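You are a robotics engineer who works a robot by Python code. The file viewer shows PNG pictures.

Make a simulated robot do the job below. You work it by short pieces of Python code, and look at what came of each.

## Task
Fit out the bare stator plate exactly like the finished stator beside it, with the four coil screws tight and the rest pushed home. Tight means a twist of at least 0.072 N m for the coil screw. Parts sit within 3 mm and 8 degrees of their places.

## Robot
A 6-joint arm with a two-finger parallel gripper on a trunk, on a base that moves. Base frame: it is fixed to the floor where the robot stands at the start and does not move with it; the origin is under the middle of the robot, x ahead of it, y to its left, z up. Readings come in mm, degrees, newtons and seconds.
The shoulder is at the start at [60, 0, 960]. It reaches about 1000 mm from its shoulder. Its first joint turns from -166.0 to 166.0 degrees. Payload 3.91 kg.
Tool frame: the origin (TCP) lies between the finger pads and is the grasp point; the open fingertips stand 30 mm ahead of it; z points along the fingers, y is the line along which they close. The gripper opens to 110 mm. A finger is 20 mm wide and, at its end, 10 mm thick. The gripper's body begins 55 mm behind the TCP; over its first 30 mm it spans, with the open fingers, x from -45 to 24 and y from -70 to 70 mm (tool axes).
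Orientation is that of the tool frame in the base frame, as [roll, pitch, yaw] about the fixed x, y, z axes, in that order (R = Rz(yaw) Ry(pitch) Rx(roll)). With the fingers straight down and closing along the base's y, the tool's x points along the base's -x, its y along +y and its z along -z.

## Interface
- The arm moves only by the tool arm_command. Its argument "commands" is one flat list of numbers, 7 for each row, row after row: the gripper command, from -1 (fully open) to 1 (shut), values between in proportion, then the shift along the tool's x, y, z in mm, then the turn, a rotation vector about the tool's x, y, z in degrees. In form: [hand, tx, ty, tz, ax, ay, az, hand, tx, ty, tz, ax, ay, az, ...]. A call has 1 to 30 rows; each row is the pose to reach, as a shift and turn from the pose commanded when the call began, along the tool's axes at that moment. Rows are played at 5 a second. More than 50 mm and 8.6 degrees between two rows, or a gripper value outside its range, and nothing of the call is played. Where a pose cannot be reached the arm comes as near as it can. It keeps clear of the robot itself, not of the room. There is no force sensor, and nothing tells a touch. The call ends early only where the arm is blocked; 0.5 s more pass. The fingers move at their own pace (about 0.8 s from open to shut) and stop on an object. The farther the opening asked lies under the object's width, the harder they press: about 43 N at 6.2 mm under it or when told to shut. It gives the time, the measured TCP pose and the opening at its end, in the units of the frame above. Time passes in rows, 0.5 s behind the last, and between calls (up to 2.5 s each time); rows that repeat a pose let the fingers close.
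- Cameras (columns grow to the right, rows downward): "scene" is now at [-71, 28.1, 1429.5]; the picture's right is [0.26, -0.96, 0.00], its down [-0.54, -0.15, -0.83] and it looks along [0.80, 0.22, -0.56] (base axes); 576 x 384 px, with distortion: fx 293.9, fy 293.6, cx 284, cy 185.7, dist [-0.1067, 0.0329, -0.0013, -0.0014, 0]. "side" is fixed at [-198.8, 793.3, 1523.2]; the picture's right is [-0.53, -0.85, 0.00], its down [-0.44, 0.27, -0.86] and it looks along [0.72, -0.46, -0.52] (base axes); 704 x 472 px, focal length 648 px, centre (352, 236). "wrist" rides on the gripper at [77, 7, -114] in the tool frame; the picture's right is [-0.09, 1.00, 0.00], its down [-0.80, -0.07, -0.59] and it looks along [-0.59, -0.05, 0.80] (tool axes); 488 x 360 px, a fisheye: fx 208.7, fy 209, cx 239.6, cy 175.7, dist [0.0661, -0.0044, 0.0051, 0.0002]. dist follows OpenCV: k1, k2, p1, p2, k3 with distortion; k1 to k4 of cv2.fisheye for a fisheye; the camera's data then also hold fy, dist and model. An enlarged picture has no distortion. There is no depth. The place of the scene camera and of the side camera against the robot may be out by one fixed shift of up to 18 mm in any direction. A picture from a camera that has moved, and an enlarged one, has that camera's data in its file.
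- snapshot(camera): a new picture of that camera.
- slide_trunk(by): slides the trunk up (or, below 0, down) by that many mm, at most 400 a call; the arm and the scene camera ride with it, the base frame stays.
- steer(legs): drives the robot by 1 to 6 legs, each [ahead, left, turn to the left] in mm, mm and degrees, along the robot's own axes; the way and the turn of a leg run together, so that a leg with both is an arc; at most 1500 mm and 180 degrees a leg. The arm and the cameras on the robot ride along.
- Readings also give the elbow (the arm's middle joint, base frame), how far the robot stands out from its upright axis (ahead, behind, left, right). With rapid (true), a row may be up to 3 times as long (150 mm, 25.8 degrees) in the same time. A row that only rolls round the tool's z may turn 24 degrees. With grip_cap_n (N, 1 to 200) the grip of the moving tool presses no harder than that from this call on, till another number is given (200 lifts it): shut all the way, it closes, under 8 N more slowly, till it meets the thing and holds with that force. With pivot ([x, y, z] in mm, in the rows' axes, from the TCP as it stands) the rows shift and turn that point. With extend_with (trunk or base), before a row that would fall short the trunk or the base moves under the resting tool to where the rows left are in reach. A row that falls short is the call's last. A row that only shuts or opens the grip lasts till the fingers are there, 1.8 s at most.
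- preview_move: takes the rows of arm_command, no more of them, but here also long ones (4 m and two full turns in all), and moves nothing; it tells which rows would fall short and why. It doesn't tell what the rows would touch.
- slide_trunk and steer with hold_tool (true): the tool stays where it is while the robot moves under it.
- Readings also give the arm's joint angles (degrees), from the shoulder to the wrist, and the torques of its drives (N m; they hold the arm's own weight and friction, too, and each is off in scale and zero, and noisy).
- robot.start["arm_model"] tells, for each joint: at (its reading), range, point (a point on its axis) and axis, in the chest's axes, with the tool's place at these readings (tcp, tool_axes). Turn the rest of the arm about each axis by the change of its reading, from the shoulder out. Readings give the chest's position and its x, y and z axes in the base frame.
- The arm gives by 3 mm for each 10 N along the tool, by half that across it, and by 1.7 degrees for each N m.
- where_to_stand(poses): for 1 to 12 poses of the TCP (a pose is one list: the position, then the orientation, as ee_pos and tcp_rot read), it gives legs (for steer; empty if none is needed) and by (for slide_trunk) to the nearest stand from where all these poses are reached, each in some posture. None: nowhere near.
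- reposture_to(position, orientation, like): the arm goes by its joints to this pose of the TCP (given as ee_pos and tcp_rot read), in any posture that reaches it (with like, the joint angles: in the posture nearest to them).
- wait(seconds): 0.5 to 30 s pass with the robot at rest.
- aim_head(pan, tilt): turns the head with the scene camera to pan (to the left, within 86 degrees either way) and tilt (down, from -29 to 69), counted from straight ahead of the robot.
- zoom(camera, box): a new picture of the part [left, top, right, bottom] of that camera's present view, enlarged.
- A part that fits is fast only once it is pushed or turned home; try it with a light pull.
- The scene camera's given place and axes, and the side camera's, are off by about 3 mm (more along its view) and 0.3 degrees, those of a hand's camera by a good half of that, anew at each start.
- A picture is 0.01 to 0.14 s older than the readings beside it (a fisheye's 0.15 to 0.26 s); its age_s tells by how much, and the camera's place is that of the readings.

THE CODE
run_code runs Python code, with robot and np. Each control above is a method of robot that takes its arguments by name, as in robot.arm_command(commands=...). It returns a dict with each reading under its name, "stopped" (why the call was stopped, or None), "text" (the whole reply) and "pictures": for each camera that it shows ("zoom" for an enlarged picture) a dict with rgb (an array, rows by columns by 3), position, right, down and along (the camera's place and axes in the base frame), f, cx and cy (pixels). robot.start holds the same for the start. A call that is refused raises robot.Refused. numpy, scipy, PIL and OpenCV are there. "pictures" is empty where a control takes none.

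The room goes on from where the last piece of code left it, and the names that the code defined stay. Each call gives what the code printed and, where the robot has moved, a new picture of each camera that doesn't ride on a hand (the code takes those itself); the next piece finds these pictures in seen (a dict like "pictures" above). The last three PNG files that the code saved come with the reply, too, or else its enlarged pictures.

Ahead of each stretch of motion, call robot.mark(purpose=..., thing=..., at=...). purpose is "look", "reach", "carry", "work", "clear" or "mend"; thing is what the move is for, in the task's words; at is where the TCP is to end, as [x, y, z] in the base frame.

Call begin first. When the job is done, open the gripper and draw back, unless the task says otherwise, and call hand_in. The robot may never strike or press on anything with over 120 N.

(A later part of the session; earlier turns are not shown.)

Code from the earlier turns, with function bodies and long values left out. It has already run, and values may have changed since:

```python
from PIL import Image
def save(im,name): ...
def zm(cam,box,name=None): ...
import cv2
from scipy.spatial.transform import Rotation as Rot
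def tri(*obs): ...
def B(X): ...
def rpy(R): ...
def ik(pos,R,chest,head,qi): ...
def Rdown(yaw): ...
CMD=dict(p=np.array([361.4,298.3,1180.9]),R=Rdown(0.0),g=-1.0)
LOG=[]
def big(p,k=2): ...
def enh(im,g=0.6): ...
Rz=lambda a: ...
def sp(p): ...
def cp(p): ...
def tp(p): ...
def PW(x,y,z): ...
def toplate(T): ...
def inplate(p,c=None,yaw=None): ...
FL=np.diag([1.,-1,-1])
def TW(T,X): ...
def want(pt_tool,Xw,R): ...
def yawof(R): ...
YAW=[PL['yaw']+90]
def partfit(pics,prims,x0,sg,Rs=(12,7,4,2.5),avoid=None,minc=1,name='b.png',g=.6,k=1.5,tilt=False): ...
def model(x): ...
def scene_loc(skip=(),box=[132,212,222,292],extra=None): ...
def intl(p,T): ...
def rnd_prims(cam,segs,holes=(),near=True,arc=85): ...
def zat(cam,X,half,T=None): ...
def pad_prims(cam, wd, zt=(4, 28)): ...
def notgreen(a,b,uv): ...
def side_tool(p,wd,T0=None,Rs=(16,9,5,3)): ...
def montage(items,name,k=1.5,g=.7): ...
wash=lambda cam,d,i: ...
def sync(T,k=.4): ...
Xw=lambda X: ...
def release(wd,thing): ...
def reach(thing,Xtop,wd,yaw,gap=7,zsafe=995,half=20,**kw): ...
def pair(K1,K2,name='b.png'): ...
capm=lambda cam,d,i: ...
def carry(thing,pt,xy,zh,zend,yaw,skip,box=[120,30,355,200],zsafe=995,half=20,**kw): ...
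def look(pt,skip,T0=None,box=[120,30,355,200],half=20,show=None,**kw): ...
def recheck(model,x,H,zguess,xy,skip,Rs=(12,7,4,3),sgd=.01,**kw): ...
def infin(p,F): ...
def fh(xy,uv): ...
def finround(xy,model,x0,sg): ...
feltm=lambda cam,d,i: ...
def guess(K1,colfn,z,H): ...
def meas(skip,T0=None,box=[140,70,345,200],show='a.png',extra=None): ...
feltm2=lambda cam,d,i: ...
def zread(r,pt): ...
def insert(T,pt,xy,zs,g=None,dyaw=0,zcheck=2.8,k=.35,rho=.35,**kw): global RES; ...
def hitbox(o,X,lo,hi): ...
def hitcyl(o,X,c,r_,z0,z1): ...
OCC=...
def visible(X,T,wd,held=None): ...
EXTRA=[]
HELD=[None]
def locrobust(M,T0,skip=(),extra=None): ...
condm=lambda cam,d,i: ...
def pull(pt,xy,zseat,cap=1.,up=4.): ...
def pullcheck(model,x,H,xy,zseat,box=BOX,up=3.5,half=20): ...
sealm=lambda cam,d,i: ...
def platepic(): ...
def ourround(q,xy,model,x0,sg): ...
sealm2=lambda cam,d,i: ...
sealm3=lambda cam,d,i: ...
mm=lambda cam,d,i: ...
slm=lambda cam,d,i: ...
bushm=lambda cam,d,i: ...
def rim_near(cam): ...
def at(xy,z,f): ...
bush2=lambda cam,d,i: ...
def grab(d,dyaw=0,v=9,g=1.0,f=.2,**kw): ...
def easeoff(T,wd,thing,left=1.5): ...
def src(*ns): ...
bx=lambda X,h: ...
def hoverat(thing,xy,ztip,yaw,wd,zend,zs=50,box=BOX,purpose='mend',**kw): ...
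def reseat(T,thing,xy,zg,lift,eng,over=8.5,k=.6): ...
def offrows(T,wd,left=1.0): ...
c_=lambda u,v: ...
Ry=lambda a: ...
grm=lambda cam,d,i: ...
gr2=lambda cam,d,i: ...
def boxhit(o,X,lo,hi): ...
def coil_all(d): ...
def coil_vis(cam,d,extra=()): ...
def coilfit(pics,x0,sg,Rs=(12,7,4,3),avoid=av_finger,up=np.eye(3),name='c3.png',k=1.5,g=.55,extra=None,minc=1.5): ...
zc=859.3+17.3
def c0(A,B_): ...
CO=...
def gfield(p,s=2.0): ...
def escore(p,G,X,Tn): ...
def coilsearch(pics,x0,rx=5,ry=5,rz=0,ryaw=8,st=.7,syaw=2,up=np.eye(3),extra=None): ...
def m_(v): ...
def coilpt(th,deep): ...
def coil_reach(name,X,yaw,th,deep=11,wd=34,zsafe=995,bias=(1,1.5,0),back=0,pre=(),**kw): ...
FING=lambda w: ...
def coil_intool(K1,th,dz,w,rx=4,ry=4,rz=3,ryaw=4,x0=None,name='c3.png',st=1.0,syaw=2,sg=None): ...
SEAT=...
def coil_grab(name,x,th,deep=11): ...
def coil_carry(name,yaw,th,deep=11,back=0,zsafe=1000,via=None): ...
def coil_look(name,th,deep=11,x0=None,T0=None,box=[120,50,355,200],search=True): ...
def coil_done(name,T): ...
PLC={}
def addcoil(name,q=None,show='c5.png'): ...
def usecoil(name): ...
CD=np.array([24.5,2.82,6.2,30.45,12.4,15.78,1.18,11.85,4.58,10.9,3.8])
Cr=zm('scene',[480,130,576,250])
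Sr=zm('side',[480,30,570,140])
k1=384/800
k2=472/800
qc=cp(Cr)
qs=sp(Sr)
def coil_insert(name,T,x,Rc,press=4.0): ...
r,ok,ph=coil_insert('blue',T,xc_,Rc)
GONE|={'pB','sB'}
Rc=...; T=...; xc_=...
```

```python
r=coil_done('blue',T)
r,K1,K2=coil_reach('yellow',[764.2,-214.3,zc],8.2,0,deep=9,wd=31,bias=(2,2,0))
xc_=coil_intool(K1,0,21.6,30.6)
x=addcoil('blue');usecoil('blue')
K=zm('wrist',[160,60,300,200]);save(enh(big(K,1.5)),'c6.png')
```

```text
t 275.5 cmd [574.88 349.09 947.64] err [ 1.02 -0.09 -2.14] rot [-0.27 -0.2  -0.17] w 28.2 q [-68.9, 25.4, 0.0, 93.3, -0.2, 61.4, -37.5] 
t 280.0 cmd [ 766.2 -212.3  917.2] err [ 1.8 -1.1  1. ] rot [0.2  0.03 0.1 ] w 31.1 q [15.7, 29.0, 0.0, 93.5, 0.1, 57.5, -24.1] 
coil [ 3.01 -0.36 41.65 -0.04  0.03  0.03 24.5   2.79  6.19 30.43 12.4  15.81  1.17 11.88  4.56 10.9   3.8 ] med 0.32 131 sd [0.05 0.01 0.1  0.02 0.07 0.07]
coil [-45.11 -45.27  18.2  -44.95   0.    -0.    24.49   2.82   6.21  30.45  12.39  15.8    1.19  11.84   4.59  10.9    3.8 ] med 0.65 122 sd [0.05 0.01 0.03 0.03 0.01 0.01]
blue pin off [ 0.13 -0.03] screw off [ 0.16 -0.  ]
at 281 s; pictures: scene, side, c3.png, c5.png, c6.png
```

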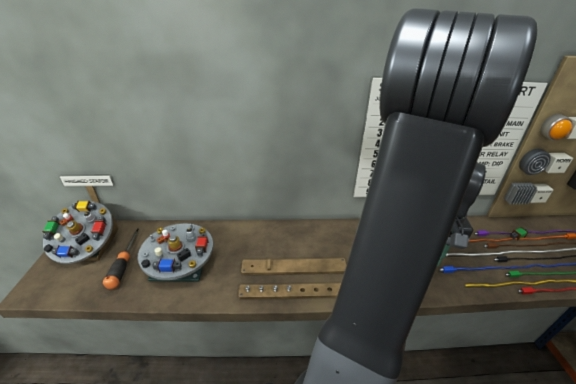

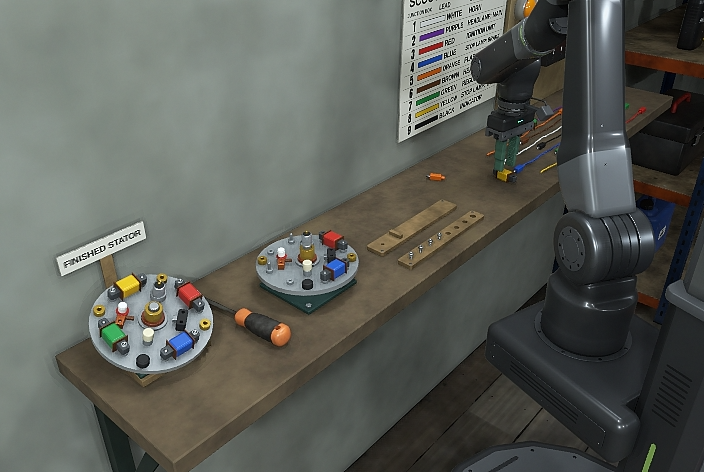

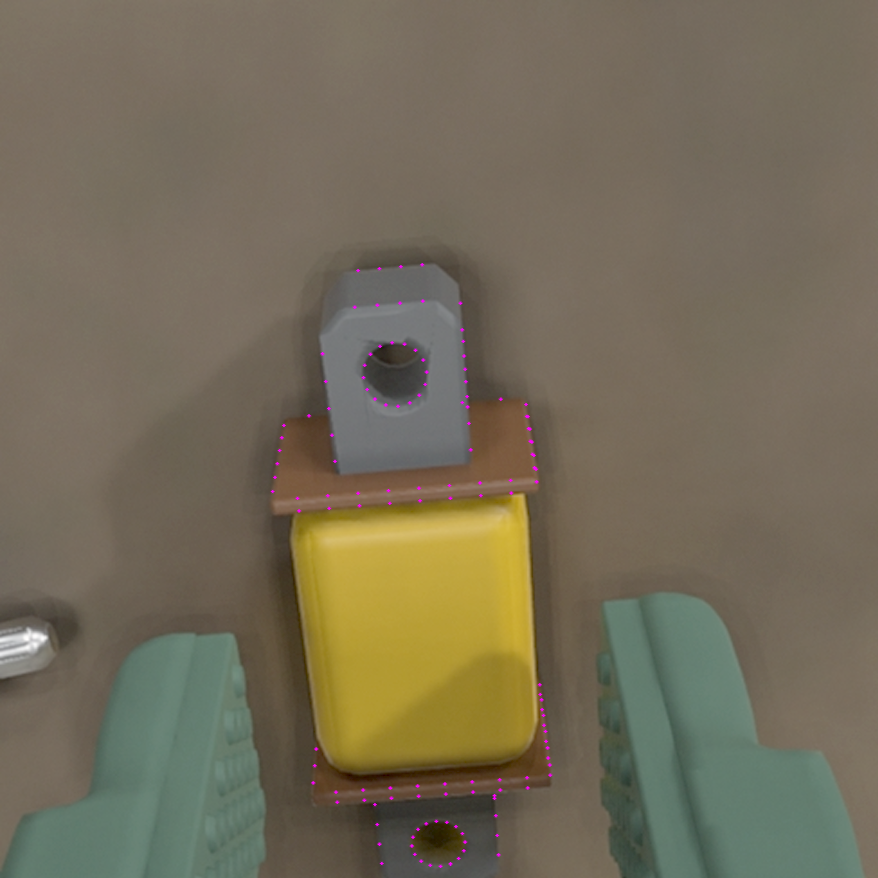

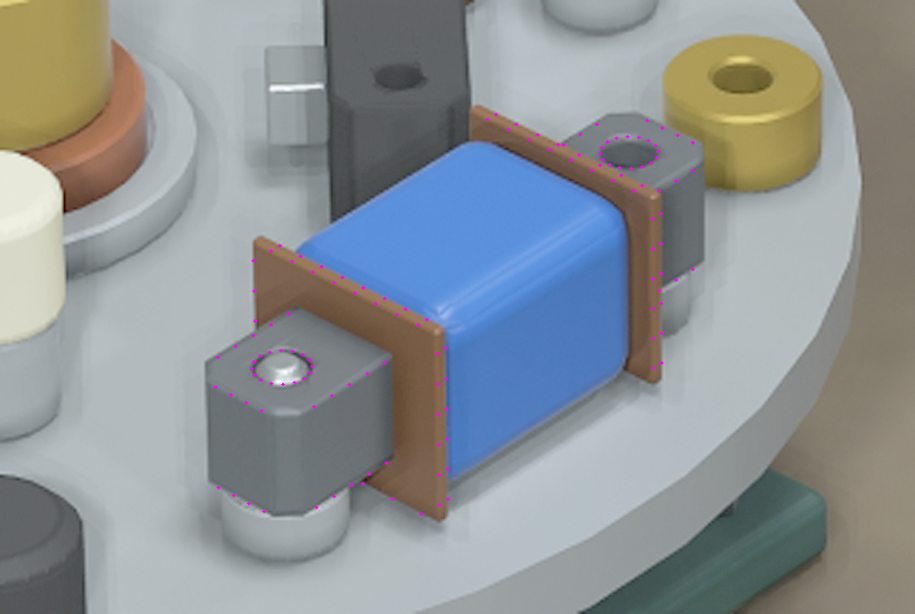

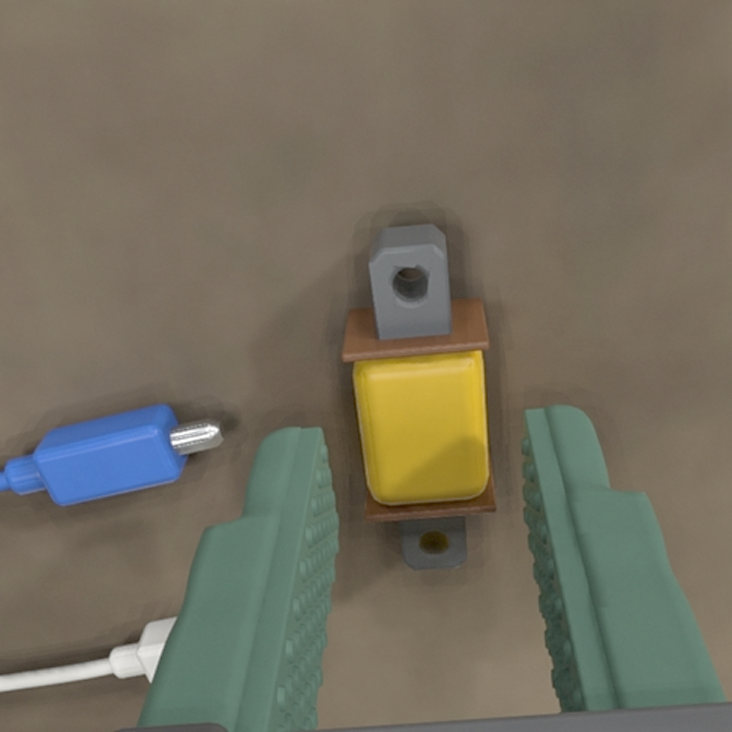

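```python
r=coil_grab('yellow',xc_,0,deep=9)
if 19<r['gripper_width']<23 and not r['stopped']:
    r=coil_carry('yellow',106.8,0,deep=9)
    T,xc_,Rc=coil_look('yellow',0,deep=9)
```

```text
t 282.3 cmd [ 763.28 -213.09  896.55] err [ 0.32 -0.81  2.05] rot [-0.3  -0.04  0.14] w 20.8 q [15.7, 30.5, 0.0, 95.4, -0.4, 53.8, -23.9] 
t 287.3 cmd [697.46 385.35 964.84] err [-0.26 -1.65 -0.34] rot [-0.12  0.07 -0.  ] w 20.8 q [-57.8, 35.3, 0.0, 74.5, 0.1, 70.2, -49.0] 
loc d [-0.74 -0.44 -0.46] [-0.2   0.12 -0.  ] med 0.73 n 126 sd [0.04 0.03 0.06 0.03 0.04 0.01]
coil [-0.43  0.02 21.42 -0.02 -0.09  0.09 24.52  2.86  6.18 30.43 12.42 15.79  1.2  11.83  4.59 10.9   3.8 ] med 0.44 162 sd [0.01 0.01 0.02 0.03 0.07 0.05]
pin end off [-0.77 -0.54 33.64] screw end off [-0.77 -0.53 33.59] rpy [ -0.27  -0.06 -45.01]
at 288 s; pictures: scene, side, c4.png, c3.png
```

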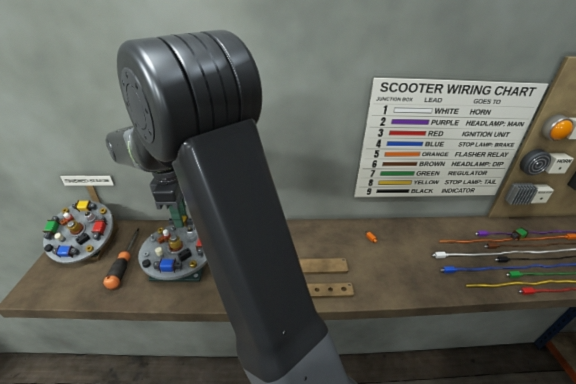

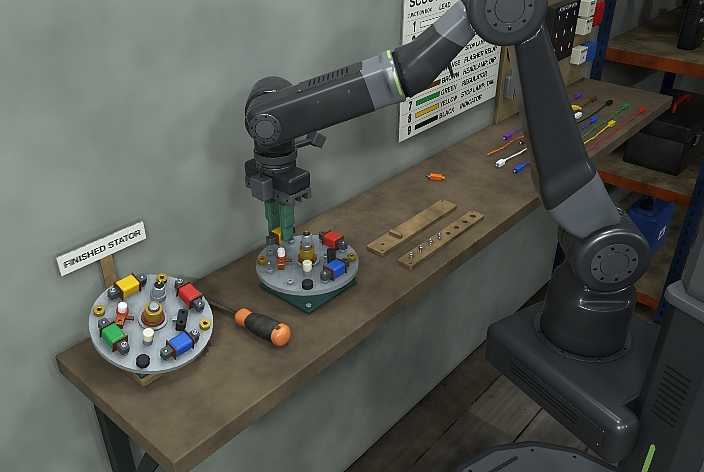

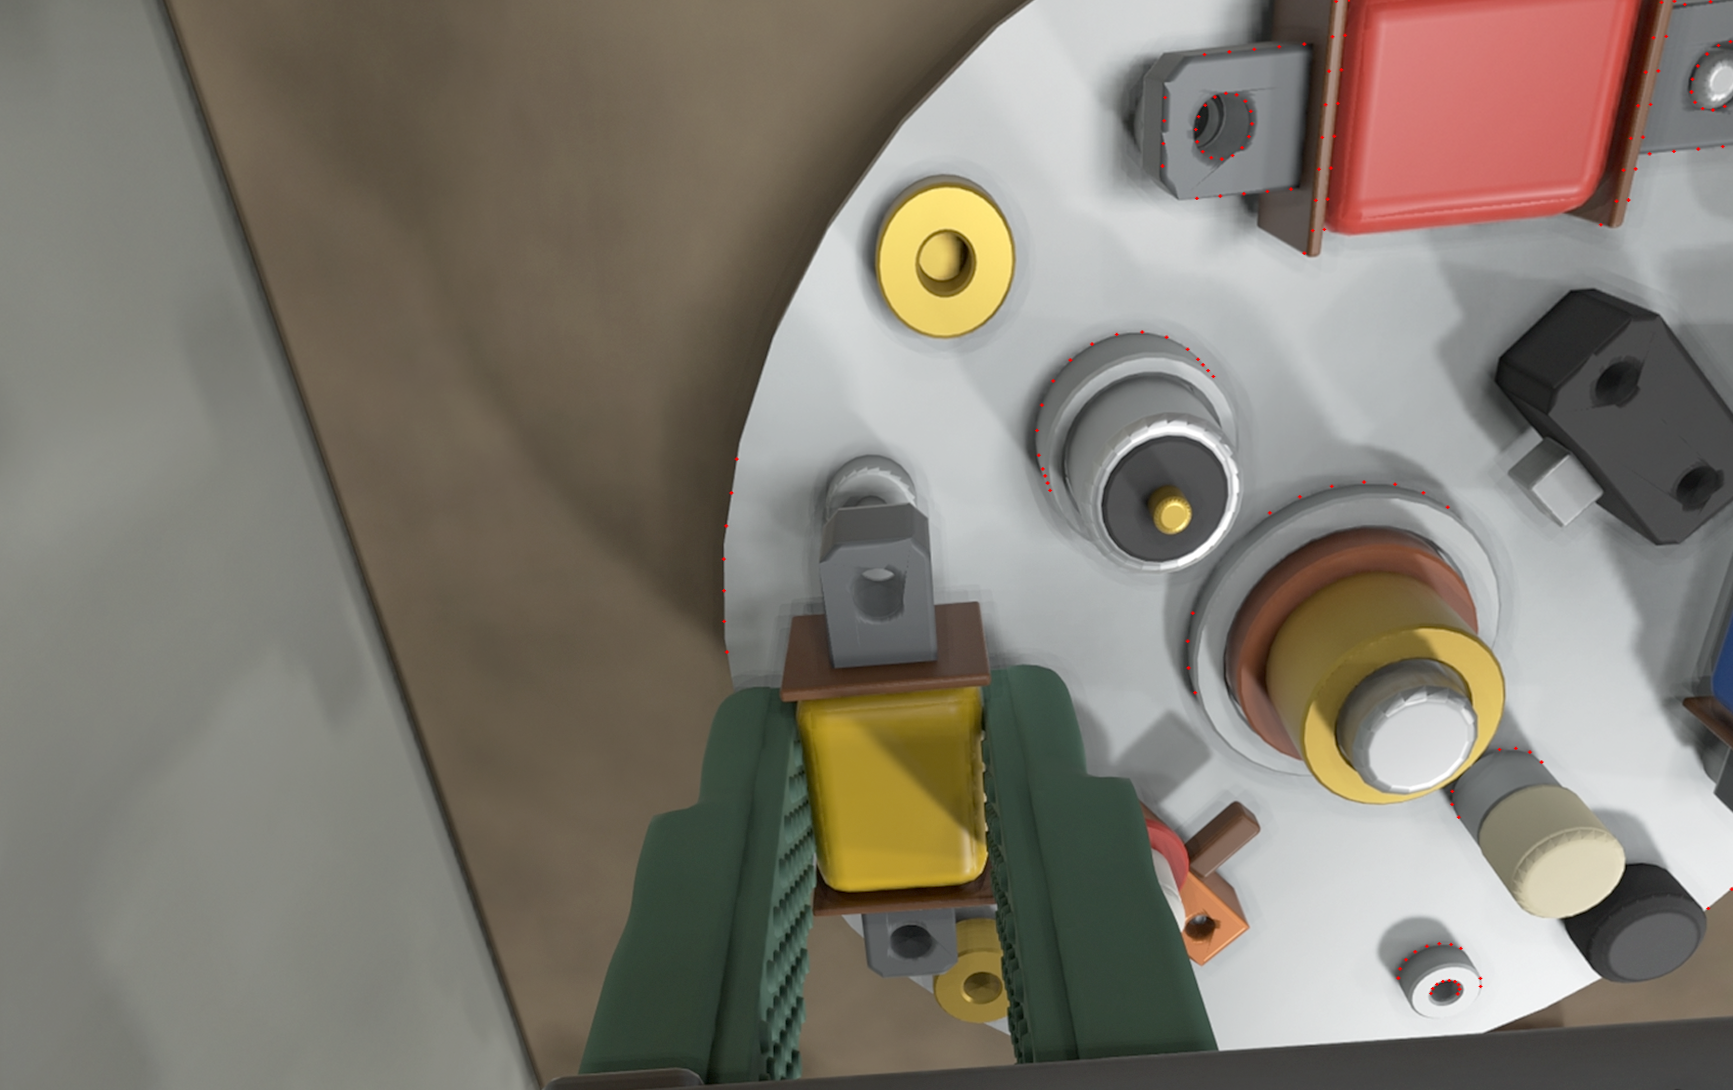

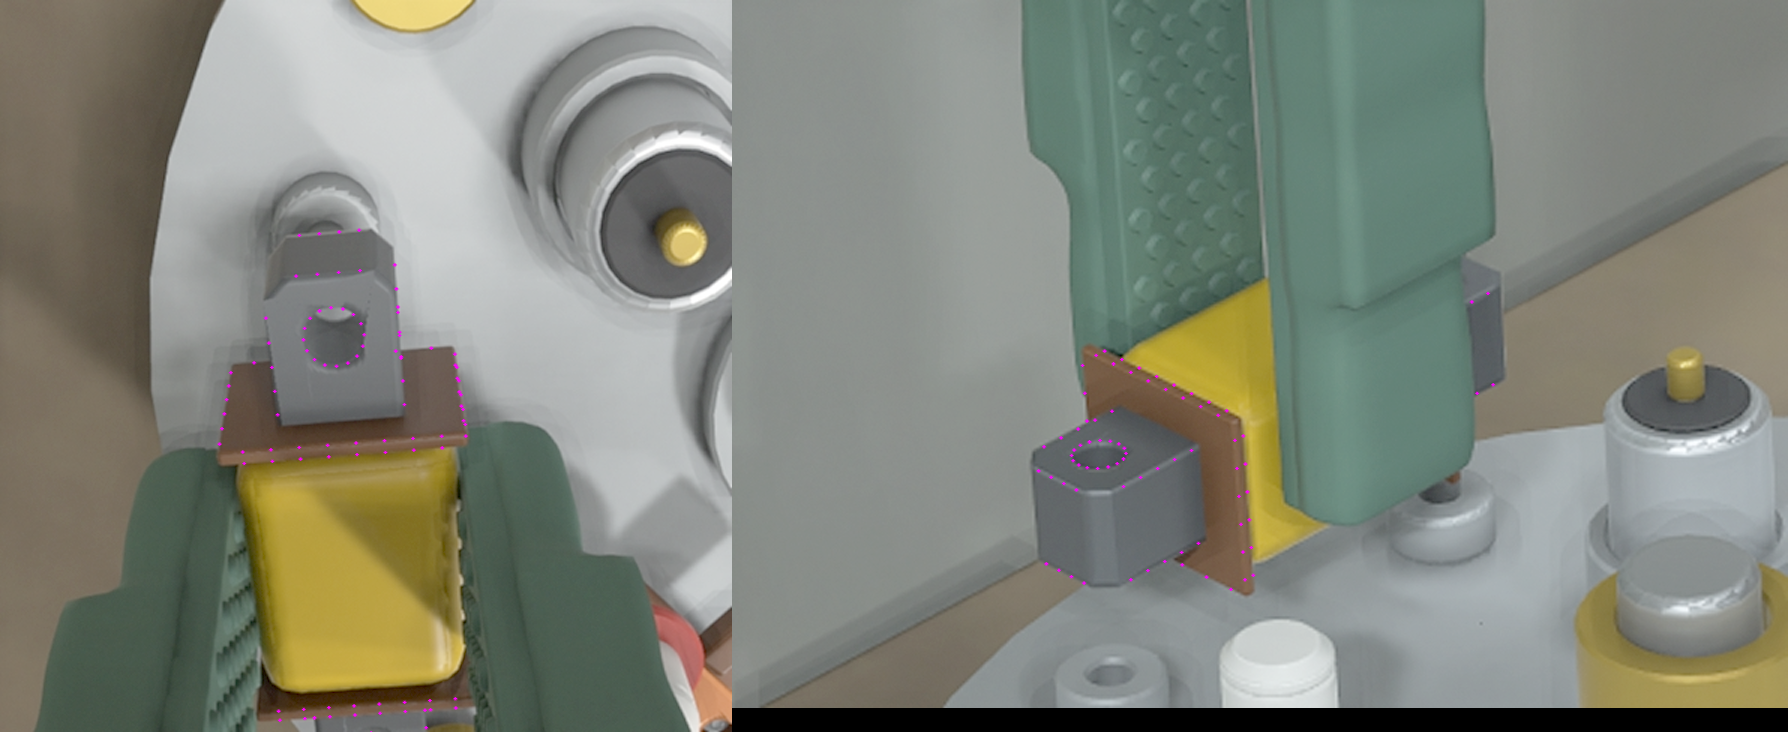

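```python
r,ok,ph=coil_insert('yellow',T,xc_,Rc)
GONE|={'pY','sY'}
T,xc_,Rc=coil_look('yellow',0,deep=9,x0=xc_,T0=(want(ph,PW(*SEAT['yellow'][0],18.2),CMD['R']) if ok else np.array(r['ee_pos']),CMD['R']),search=False)
outs=[]
for cam,f in (('side',sp),('scene',cp)):
    p=f(zat(cam,[961,-496,870],16))
    x=coilsearch([p],np.r_[961.5,-496,zc,-50,0,0,CD],4,4,0,10,.7,2);x=coilfit([p],x,[3,3,.1,3,.01,.01]+[.01]*11,avoid=None,Rs=(5,3,2),name='c5.png',k=600/p['rgb'].shape[0])
    outs.append(np.array(Image.open('c5.png'))[:600,100:800]);CO['green'+cam]=x[:6];print(B(x[:3]))
save(np.hstack(outs),'c6.png')
```

```text
yaw err 0.014742099562738531 dy 0.014661490570271959
offset [-0.74 -0.44 -0.46] res [-0.21 -0.16 -0.05]
t 289.1 cmd [697.82 385.12 956.34] err [ 0.68 -1.02  0.06] rot [-0.09  0.04 -0.01] w 20.8 q [-57.7, 35.8, 0.0, 75.1, 0.1, 69.1, -49.1] 
t 290.1 cmd [697.82 385.12 945.04] err [ 0.48 -0.32  4.46] rot [-0.06 -0.05 -0.01] w 20.8 q [-57.7, 36.5, 0.0, 75.4, 0.1, 68.1, -49.1] 
[-0.38, -15.64, -0.24, -5.96, -0.79, -0.59, 0.08]
loc d [-0.45  0.45  0.18] [ 0.03 -0.63 -0.02] med 0.52 n 82 sd [0.04 0.03 0.07 0.05 0.05 0.02]
coil [-0.41  0.04 21.31 -0.03 -0.11  0.21 24.53  2.85  6.17 30.4  12.43 15.78  1.2  11.82  4.58 10.9   3.8 ] med 0.43 158 sd [0.01 0.01 0.02 0.03 0.07 0.05]
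pin end off [-0.41  0.28 18.5 ] screw end off [-0.4   0.3  18.53] rpy [  0.46   0.03 -45.03]
coil [ 964.4  -492.35  876.6   -46.33    0.     -0.     24.5     2.82    6.2    30.45   12.4    15.78    1.18   11.85    4.58   10.9     3.8 ] med 0.42 9 sd [1.78 1.96 0.1  0.17 0.01 0.01]
[ 787.45 -743.24  876.6 ]
coil [ 958.2  -498.99  876.68  -54.88    0.     -0.01   24.5     2.81    6.21   30.45   12.4    15.79    1.18   11.85    4.59   10.9     3.8 ] med 0.54 118 sd [0.13 0.09 0.1  0.04 0.01 0.01]
[ 779.64 -747.86  876.68]
at 290 s; pictures: scene, side, c3.png, c5.png, c6.png
```

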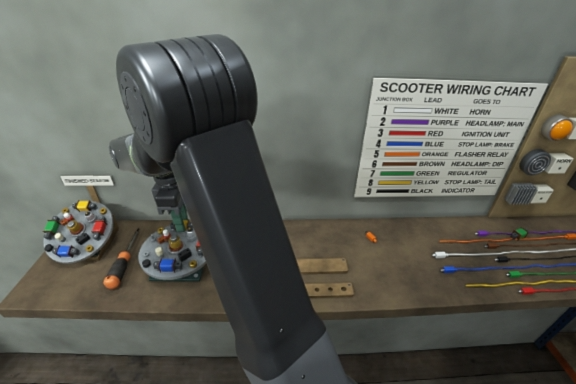

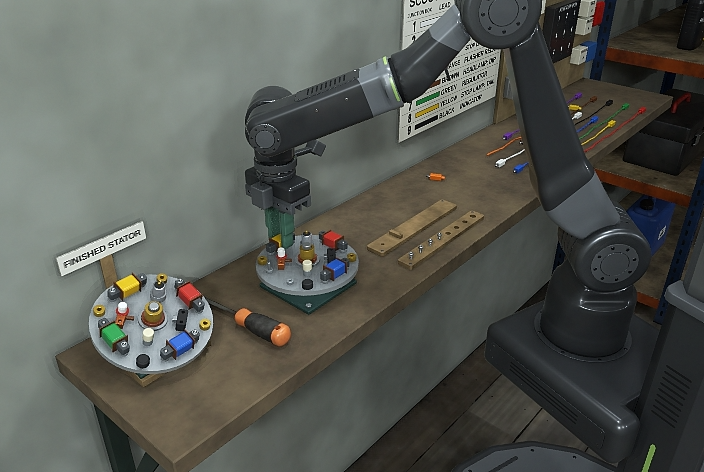

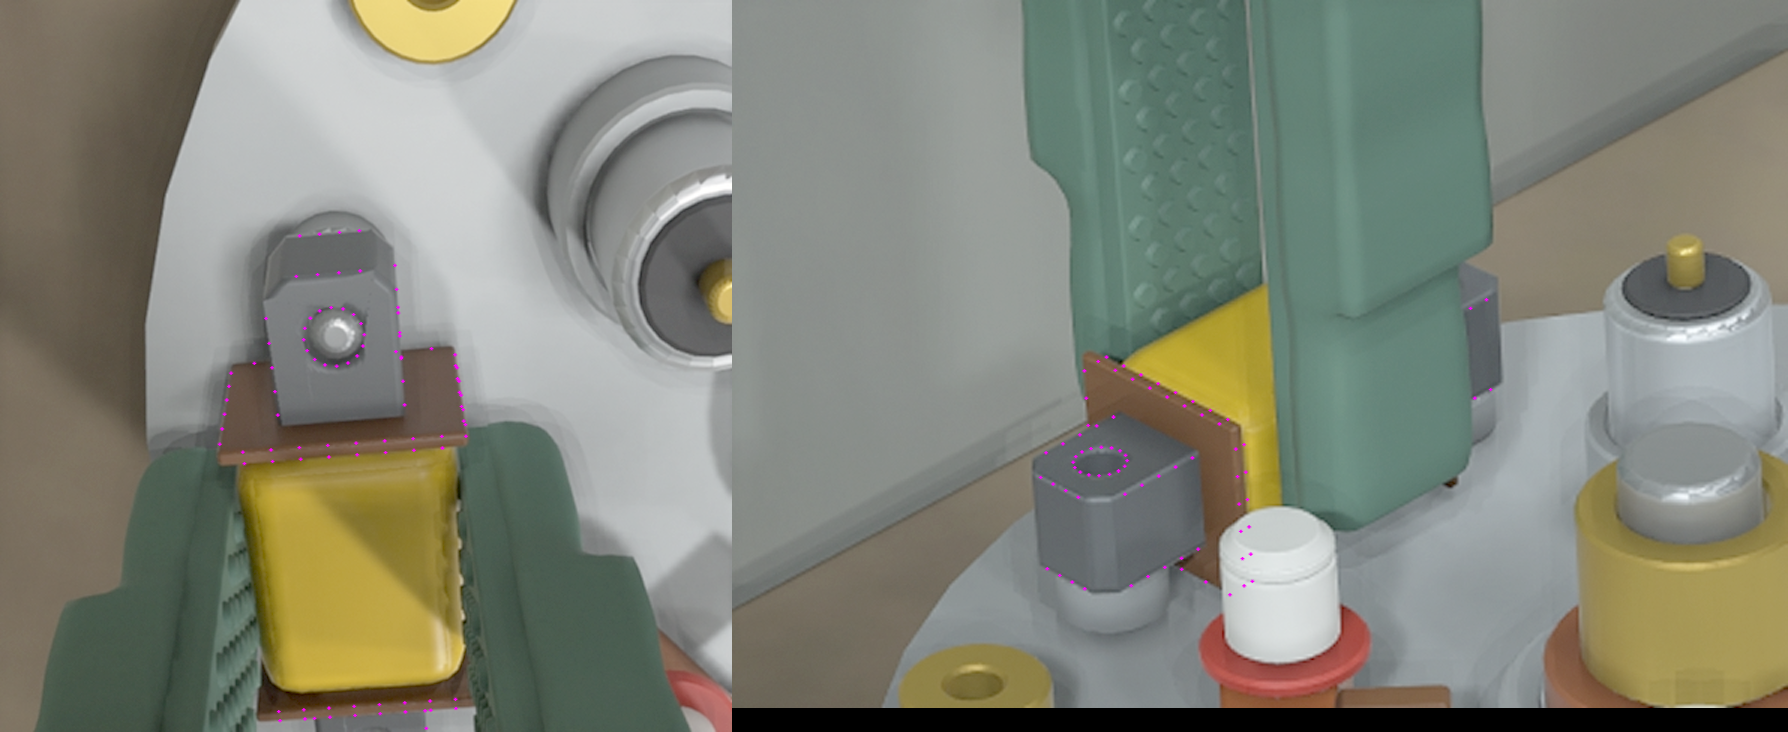

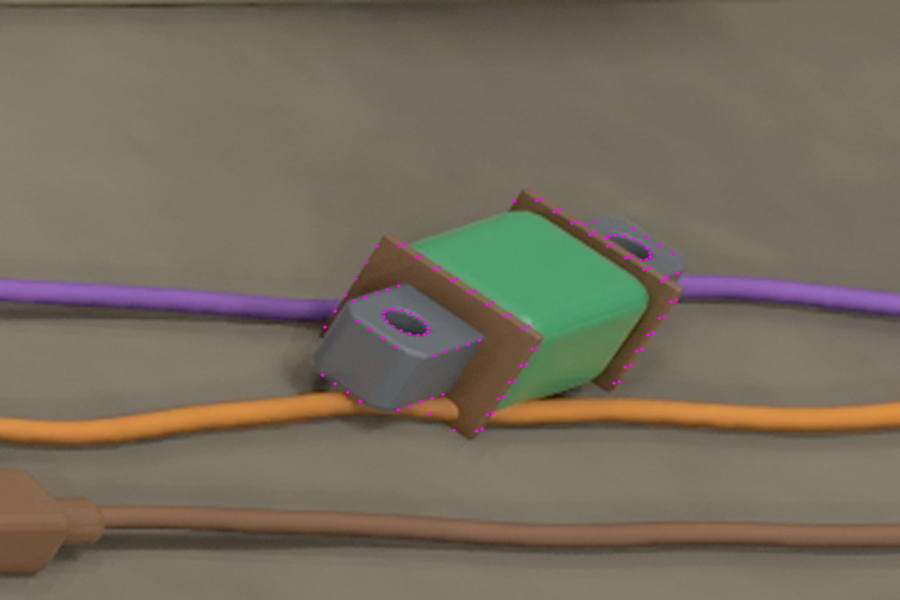

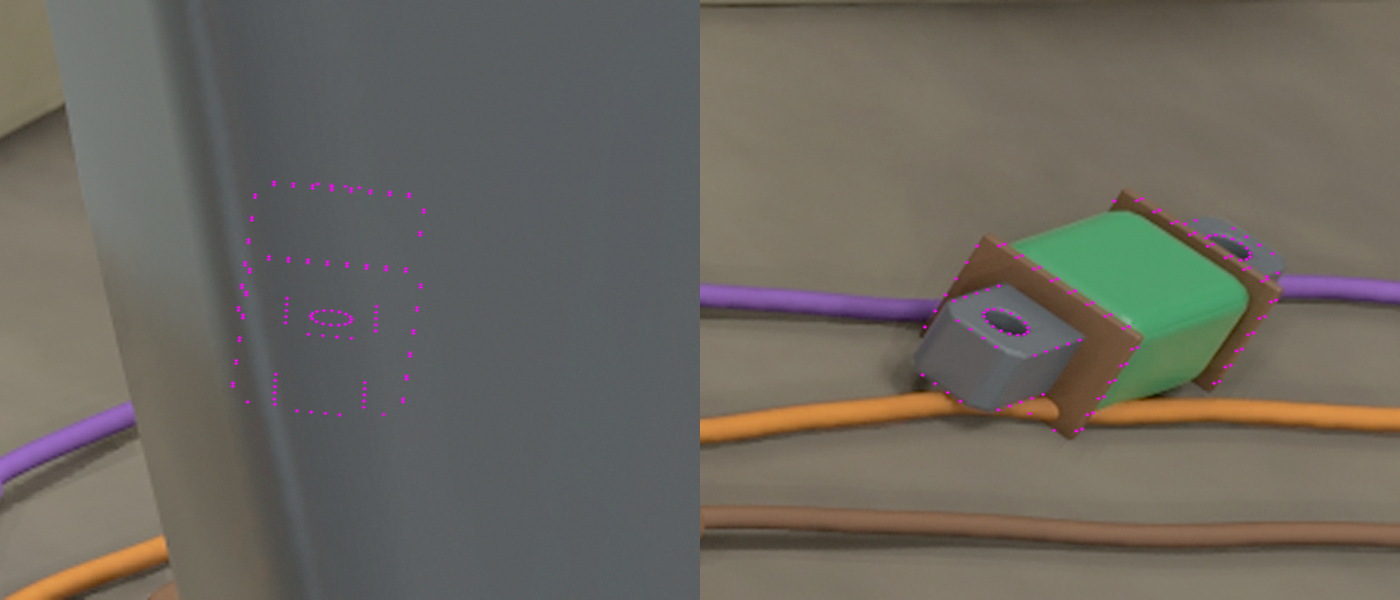

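```python
Xg=np.array([959.5,-498,zc]);Rg=Rdown(35.1)@Ry(-15);fin=Xg-Rg@coilpt(15,9.8)
for c in [(-45,70,-55),(-45,-70,-55),(-45,70,-85),(-45,-70,-85),(24,-70,-55)]: print(c,B(fin+Rg@np.array(c)).round(0))
print(ik(fin,Rg,np.array(LOG[-1]['r']['chest position']),0.2,[35,50,0,50,0,50,-70]))
r=coil_done('yellow',T)
r,K1,K2=coil_reach('green',Xg,35.1,15,deep=9.8,wd=72,bias=(1,2,0),back=35,zsafe=1000)
K1=zm('wrist',[180,75,300,195]);pair(K1,K2,'c3.png')
x=addcoil('yellow');usecoil('yellow')
```

```text
(-45, 70, -55) [ 780. -674.  963.]
(-45, -70, -55) [ 825. -806.  963.]
(-45, 70, -85) [ 773. -676.  992.]
(-45, -70, -85) [ 818. -809.  992.]
(24, -70, -55) [ 762. -828.  945.]
(array([ 37.75,  68.93,   0.  ,  20.71,  14.33,  85.88, -73.13]), np.float64(6.835379270575475e-13))
t 291.2 cmd [697.82 385.12 947.66] err [-1.12 -1.32  0.64] rot [-0.06 -0.05 -0.01] w 28.1 q [-57.8, 36.4, 0.0, 75.6, 0.0, 67.9, -49.0] 
t 297.3 cmd [ 955.21 -499.72  918.77] err [-0.61 -1.98  0.73] rot [-0.02 -0.14  0.07] w 72.4 q [37.2, 67.5, 0.0, 20.2, 14.4, 87.5, -72.6] 
coil [ 45.21  45.52  18.21 135.05  -0.     0.01  24.5    2.83   6.21  30.45  12.39  15.79   1.2   11.85   4.59  10.9    3.8 ] med 0.61 116 sd [0.05 0.01 0.03 0.03 0.01 0.01]
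yellow pin off [-0.04  0.28] screw off [-0.07  0.25]
at 298 s; pictures: scene, side, c3.png, c5.png
```

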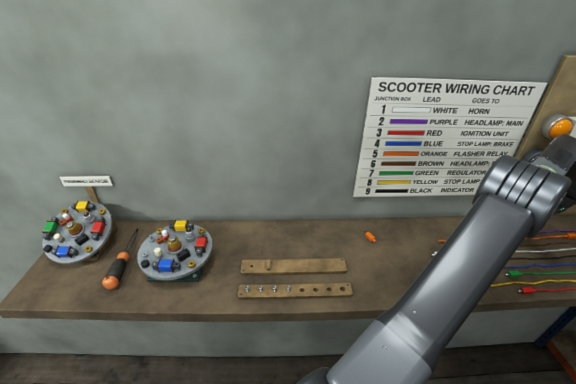

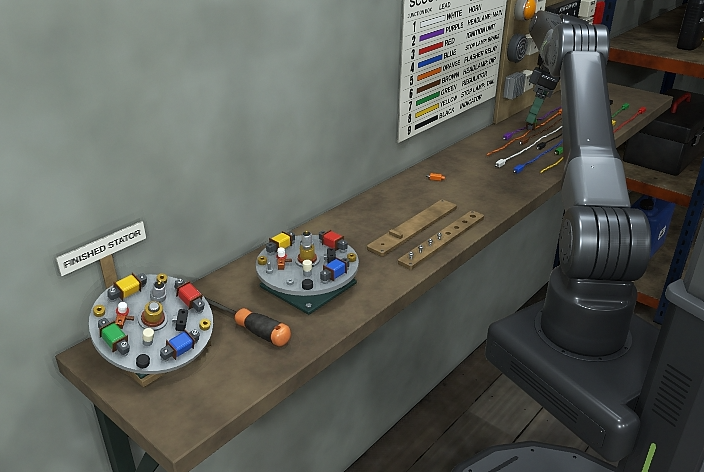

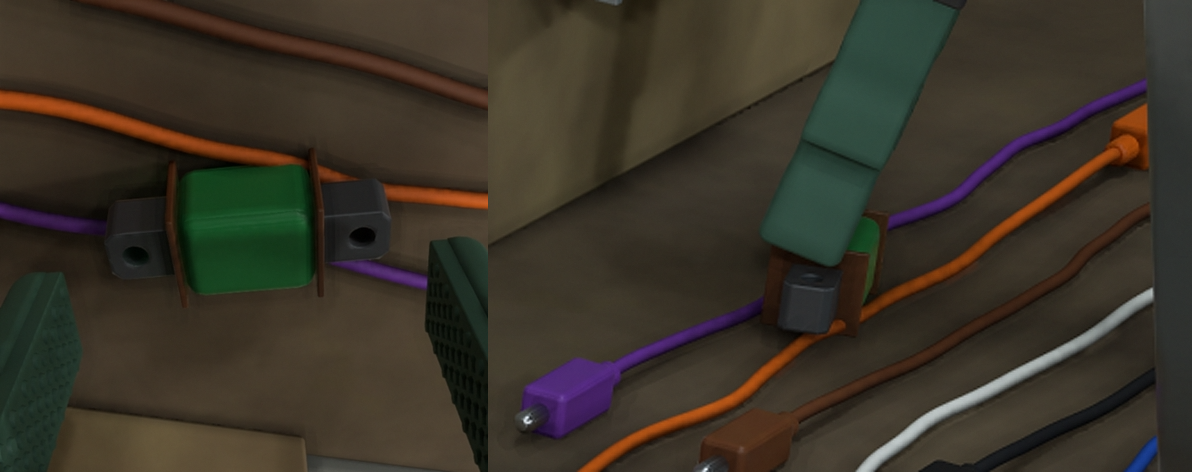

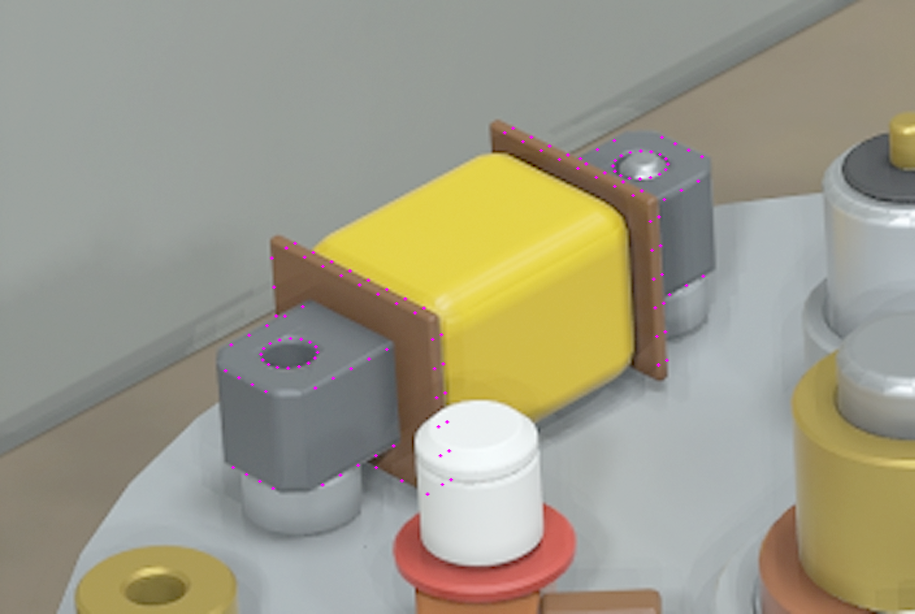

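```python
x0=np.r_[coilpt(15,9.8)+Ry(15)@[0,0,21],-90,0,0,CD]
xc_=coil_intool(K1,15,21,72.4,x0=x0,rx=5,ry=5)
print(CMD['R']@(xc_[:3]-coilpt(15,9.8)),TW((np.array(r['ee_pos']),CMD['R']),xc_[:3]))
```

```text
coil [  6.25   0.58  41.78 -90.18  -0.19   0.33  24.47   2.74   6.22  30.45  12.39  15.84   1.19  11.86   4.58  10.9    3.8 ] med 0.38 114 sd [0.05 0.01 0.12 0.07 0.12 0.08]
[ -1.72  -0.5  -20.21] [ 958.08 -498.78  877.12]
at 298 s; pictures: c3.png
```

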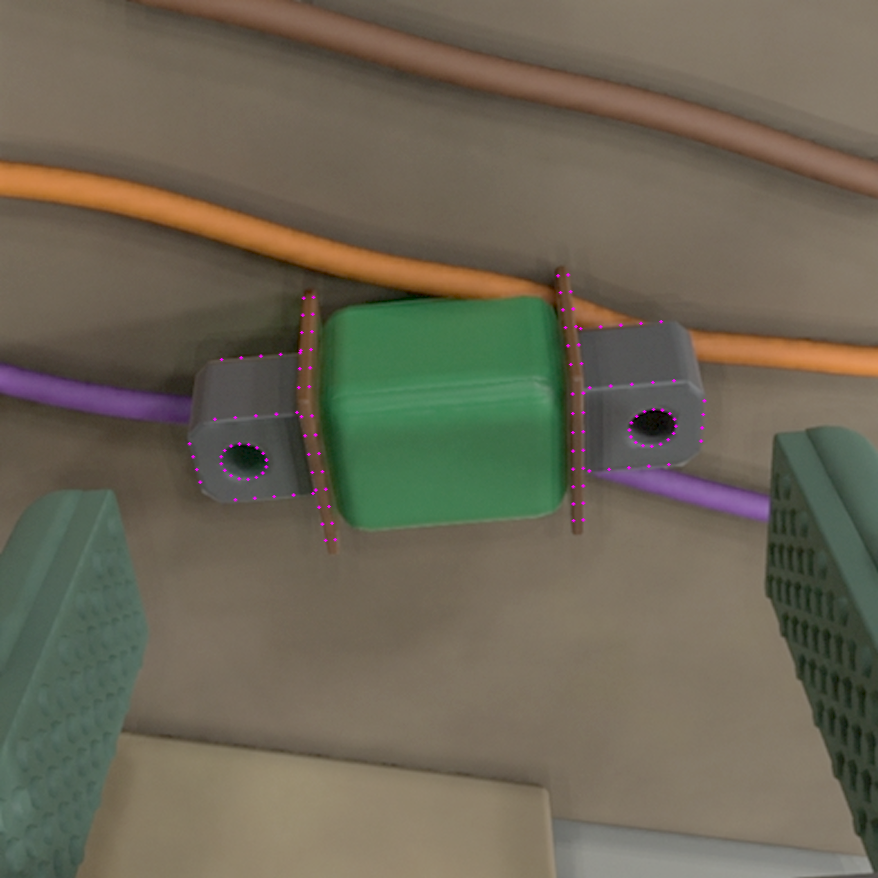

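```python
Rp_=Rdown(-73.2)@Ry(-15);print(ik(want(coilpt(15,9.8),PW(-45.25,45.25,18),Rp_),Rp_,np.array(LOG[-1]['r']['chest position']),0.2,[-60,35,0,75,0,70,130]))
xg_=xc_.copy();xg_[3]+=90
r=coil_grab('green',xg_,15,deep=9.8)
if 58<r['gripper_width']<62 and not r['stopped']:
    r=coil_carry('green',-73.2,15,deep=9.8,back=50,zsafe=1005)
    def coil_look2(name,th,deep,x0,T0=None,box=[120,50,355,200],search=True):
        pt=coilpt(th,deep);HELD[0]=((-14,-31,12),(19,31,44))
        T,M=meas([],T0=T0,box=box,show='c4.png');K1=zm('wrist',[185,90,295,200]);K2=zat('side',TW(T,pt),22);w=LOG[-1]['r']['gripper_width']
        up=Ry(th)@FL;pics=[tp(K1),intl(sp(K2),T)];x=x0
        if search: x=coilsearch(pics,x,2.1,.7,2.1,1,.7,1,up=up,extra=FING(w))
        x=coilfit(pics,x,[3,3,3,3,1,1]+[.02]*11,up=up,Rs=(6,4,3,2),extra=FING(w),name='c3.png',k=1.5)
        Rc=up@Rz(x[3])@Rot.from_rotvec(np.radians([x[4],x[5],0])).as_matrix();Pp,Rp=toplate((TW(T,x[:3]),T[1]@Rc))
        H=[Pp+Rp@[s*24.5,0,0] for s in(1,-1)];pin,scr=[np.array(v) for v in SEAT[name]]
        if np.linalg.norm(H[0][:2]-pin)>np.linalg.norm(H[1][:2]-pin): H=H[::-1]
        print('pin end off',(H[0]-[*pin,0]).round(2),'screw end off',(H[1]-[*scr,0]).round(2),'rpy',rpy(Rp))
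        return T,x,Rc
    T,xc_,Rc=coil_look2('green',15,9.8,np.r_[coilpt(15,9.8),-90,0,0,CD])
```

```text
(array([-71.36,  41.25,   0.  ,  70.12,  -8.73,  81.1 , 147.06]), np.float64(1.7592353219839452e-13))
t 300.1 cmd [ 953.48 -500.21  898.55] err [-0.18 -1.49  1.25] rot [ 0.08  0.06 -0.19] w 60.7 q [37.3, 68.0, 0.0, 22.2, 14.2, 85.2, -72.7] 
t 306.8 cmd [615.82 434.33 965.61] err [-0.32  0.27 -0.91] rot [-0.07 -0.12 -0.07] w 60.7 q [-71.5, 40.0, 0.0, 69.5, -8.8, 82.9, 146.8] 
loc d [-0.56  0.66 -1.27] [ 0.08 -0.32  0.01] med 0.14 n 66 sd [0.08 0.03 0.05 0.04 0.03 0.06]
coil [ -0.78  -0.02  24.49 -89.61  -0.59   0.49  24.49   2.81   6.24  30.46  12.39  15.87   1.23  11.84   4.58  10.9    3.8 ] med 0.42 186 sd [0.02 0.01 0.02 0.04 0.09 0.04]
pin end off [-0.4   0.09 31.48] screw end off [-0.15 -0.17 31.61] rpy [-0.61  0.15 45.41]
at 307 s; pictures: scene, side, c4.png, c3.png
```

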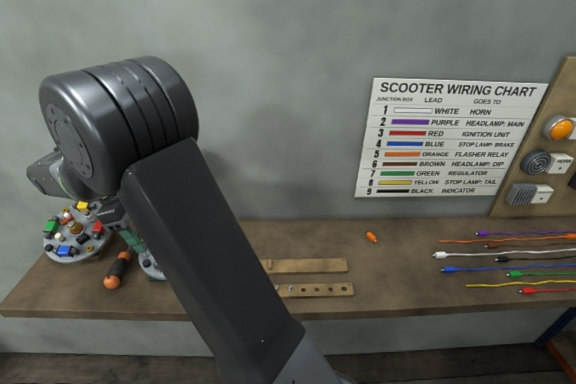

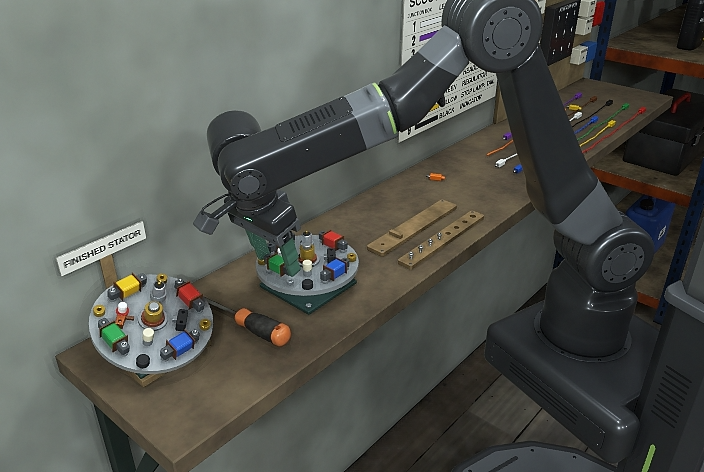

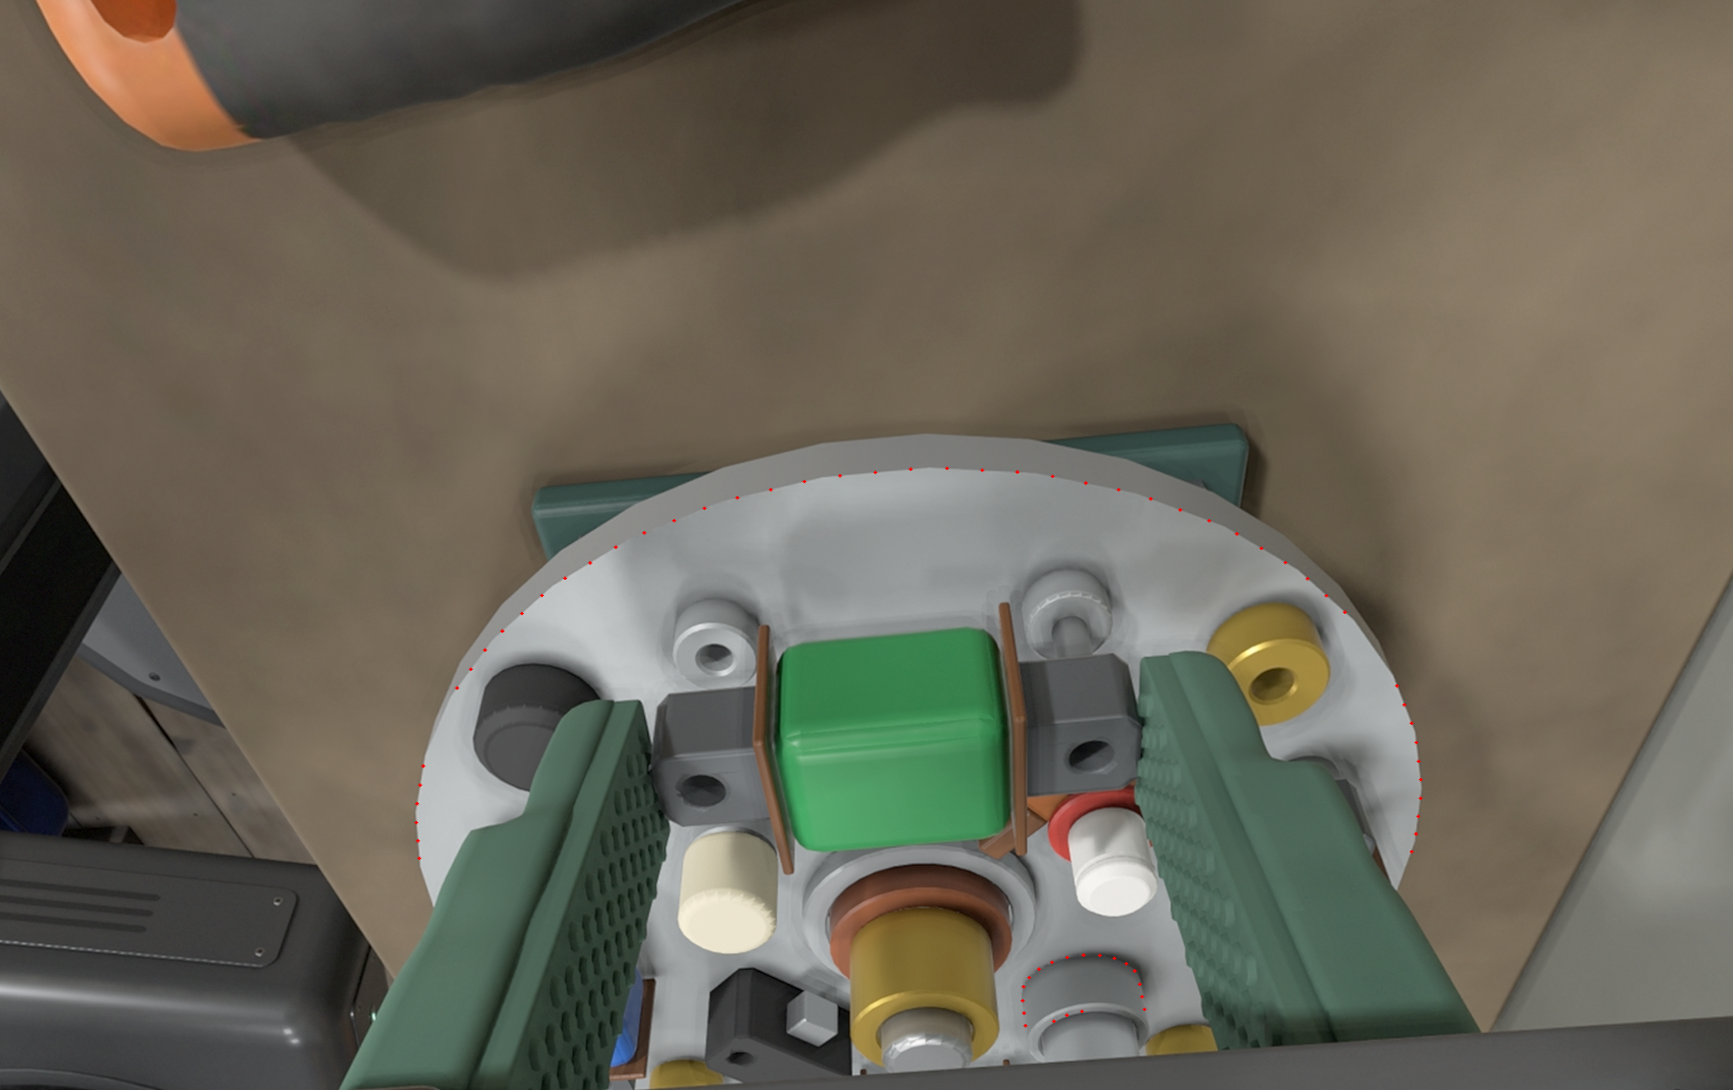

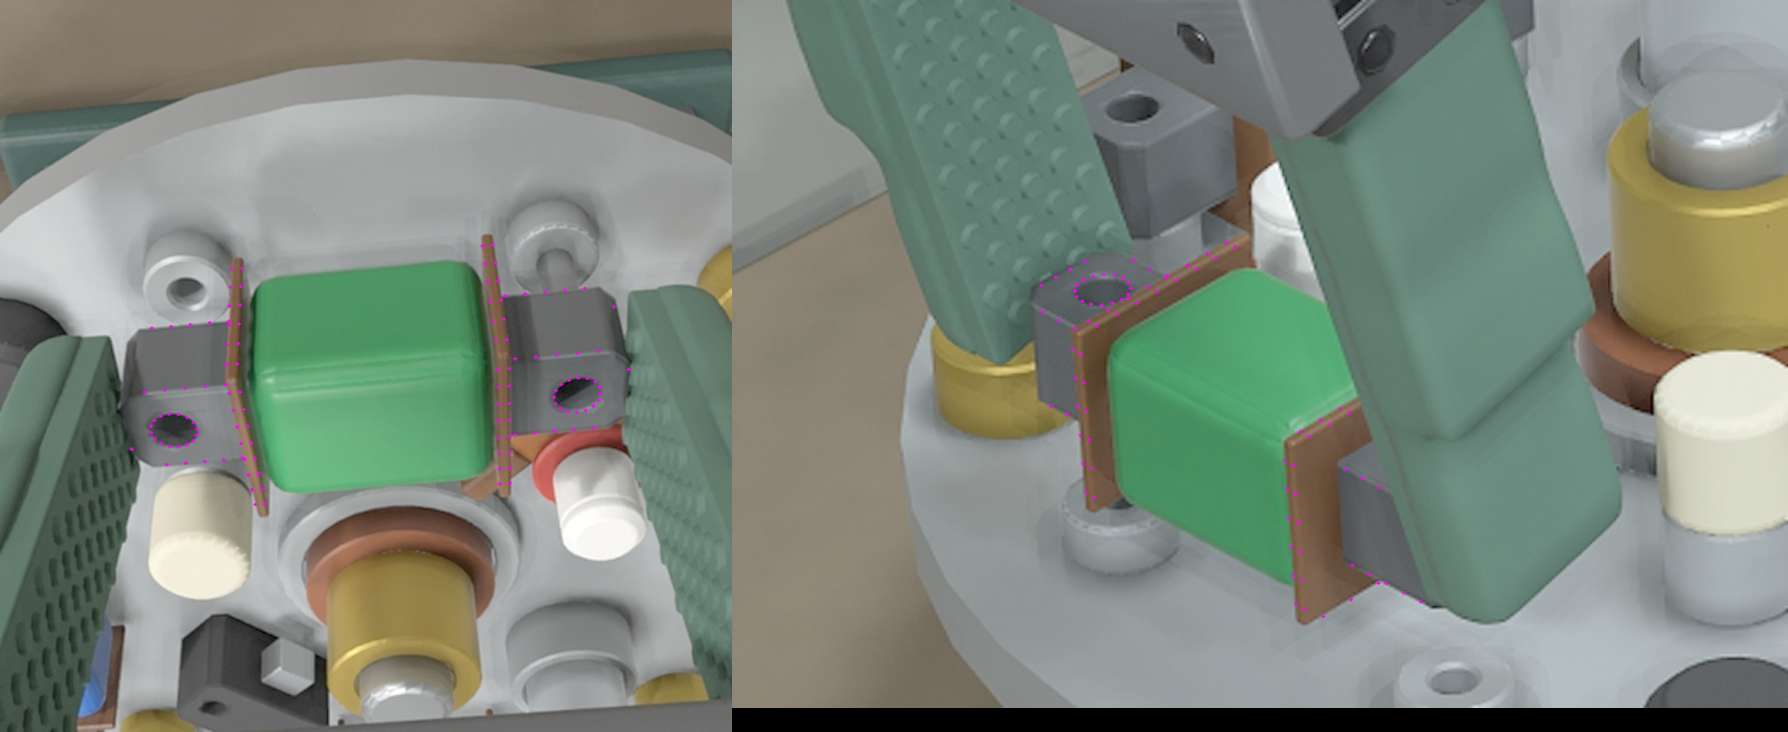

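```python
HELD[0]=((-8,-31,18),(8,31,38))
T,M=meas([],T0=T,box=[150,90,335,200],show='c4.png')
Pp,Rp=toplate((TW(T,xc_[:3]),T[1]@Rc));print([ (Pp+Rp@[s*24.5,0,0]).round(2) for s in (1,-1)],SEAT['green'],rpy(Rp))
q=inplate(sp(zat('side',PW(-45,45,25),20)))
x=coilfit([q],np.r_[Pp,rpy(Rp)[2],0,0,CD],[1,1,.2,2,.3,.3]+[.01]*11,Rs=(5,3,2),name='c5.png',k=1.3)
```

```text
loc d [-0.07 -0.07 -0.05] [ 0.01 -0.01  0.07] med 0.14 n 103 sd [0.03 0.03 0.04 0.04 0.03 0.02]
[array([-28.37,  62.6 ,  31.43]), array([-62.73,  27.67,  31.55])] ((-27.93723446651351, 62.58133864041186), (-62.58133864041186, 27.93723446651351)) [-0.6   0.14 45.48]
coil [-45.3   45.3   31.36  45.39  -0.63   0.13  24.5    2.82   6.2   30.45  12.39  15.78   1.19  11.85   4.57  10.9    3.8 ] med 0.34 70 sd [0.28 0.03 0.18 0.05 0.09 0.05]
at 307 s; pictures: c4.png, c5.png
```

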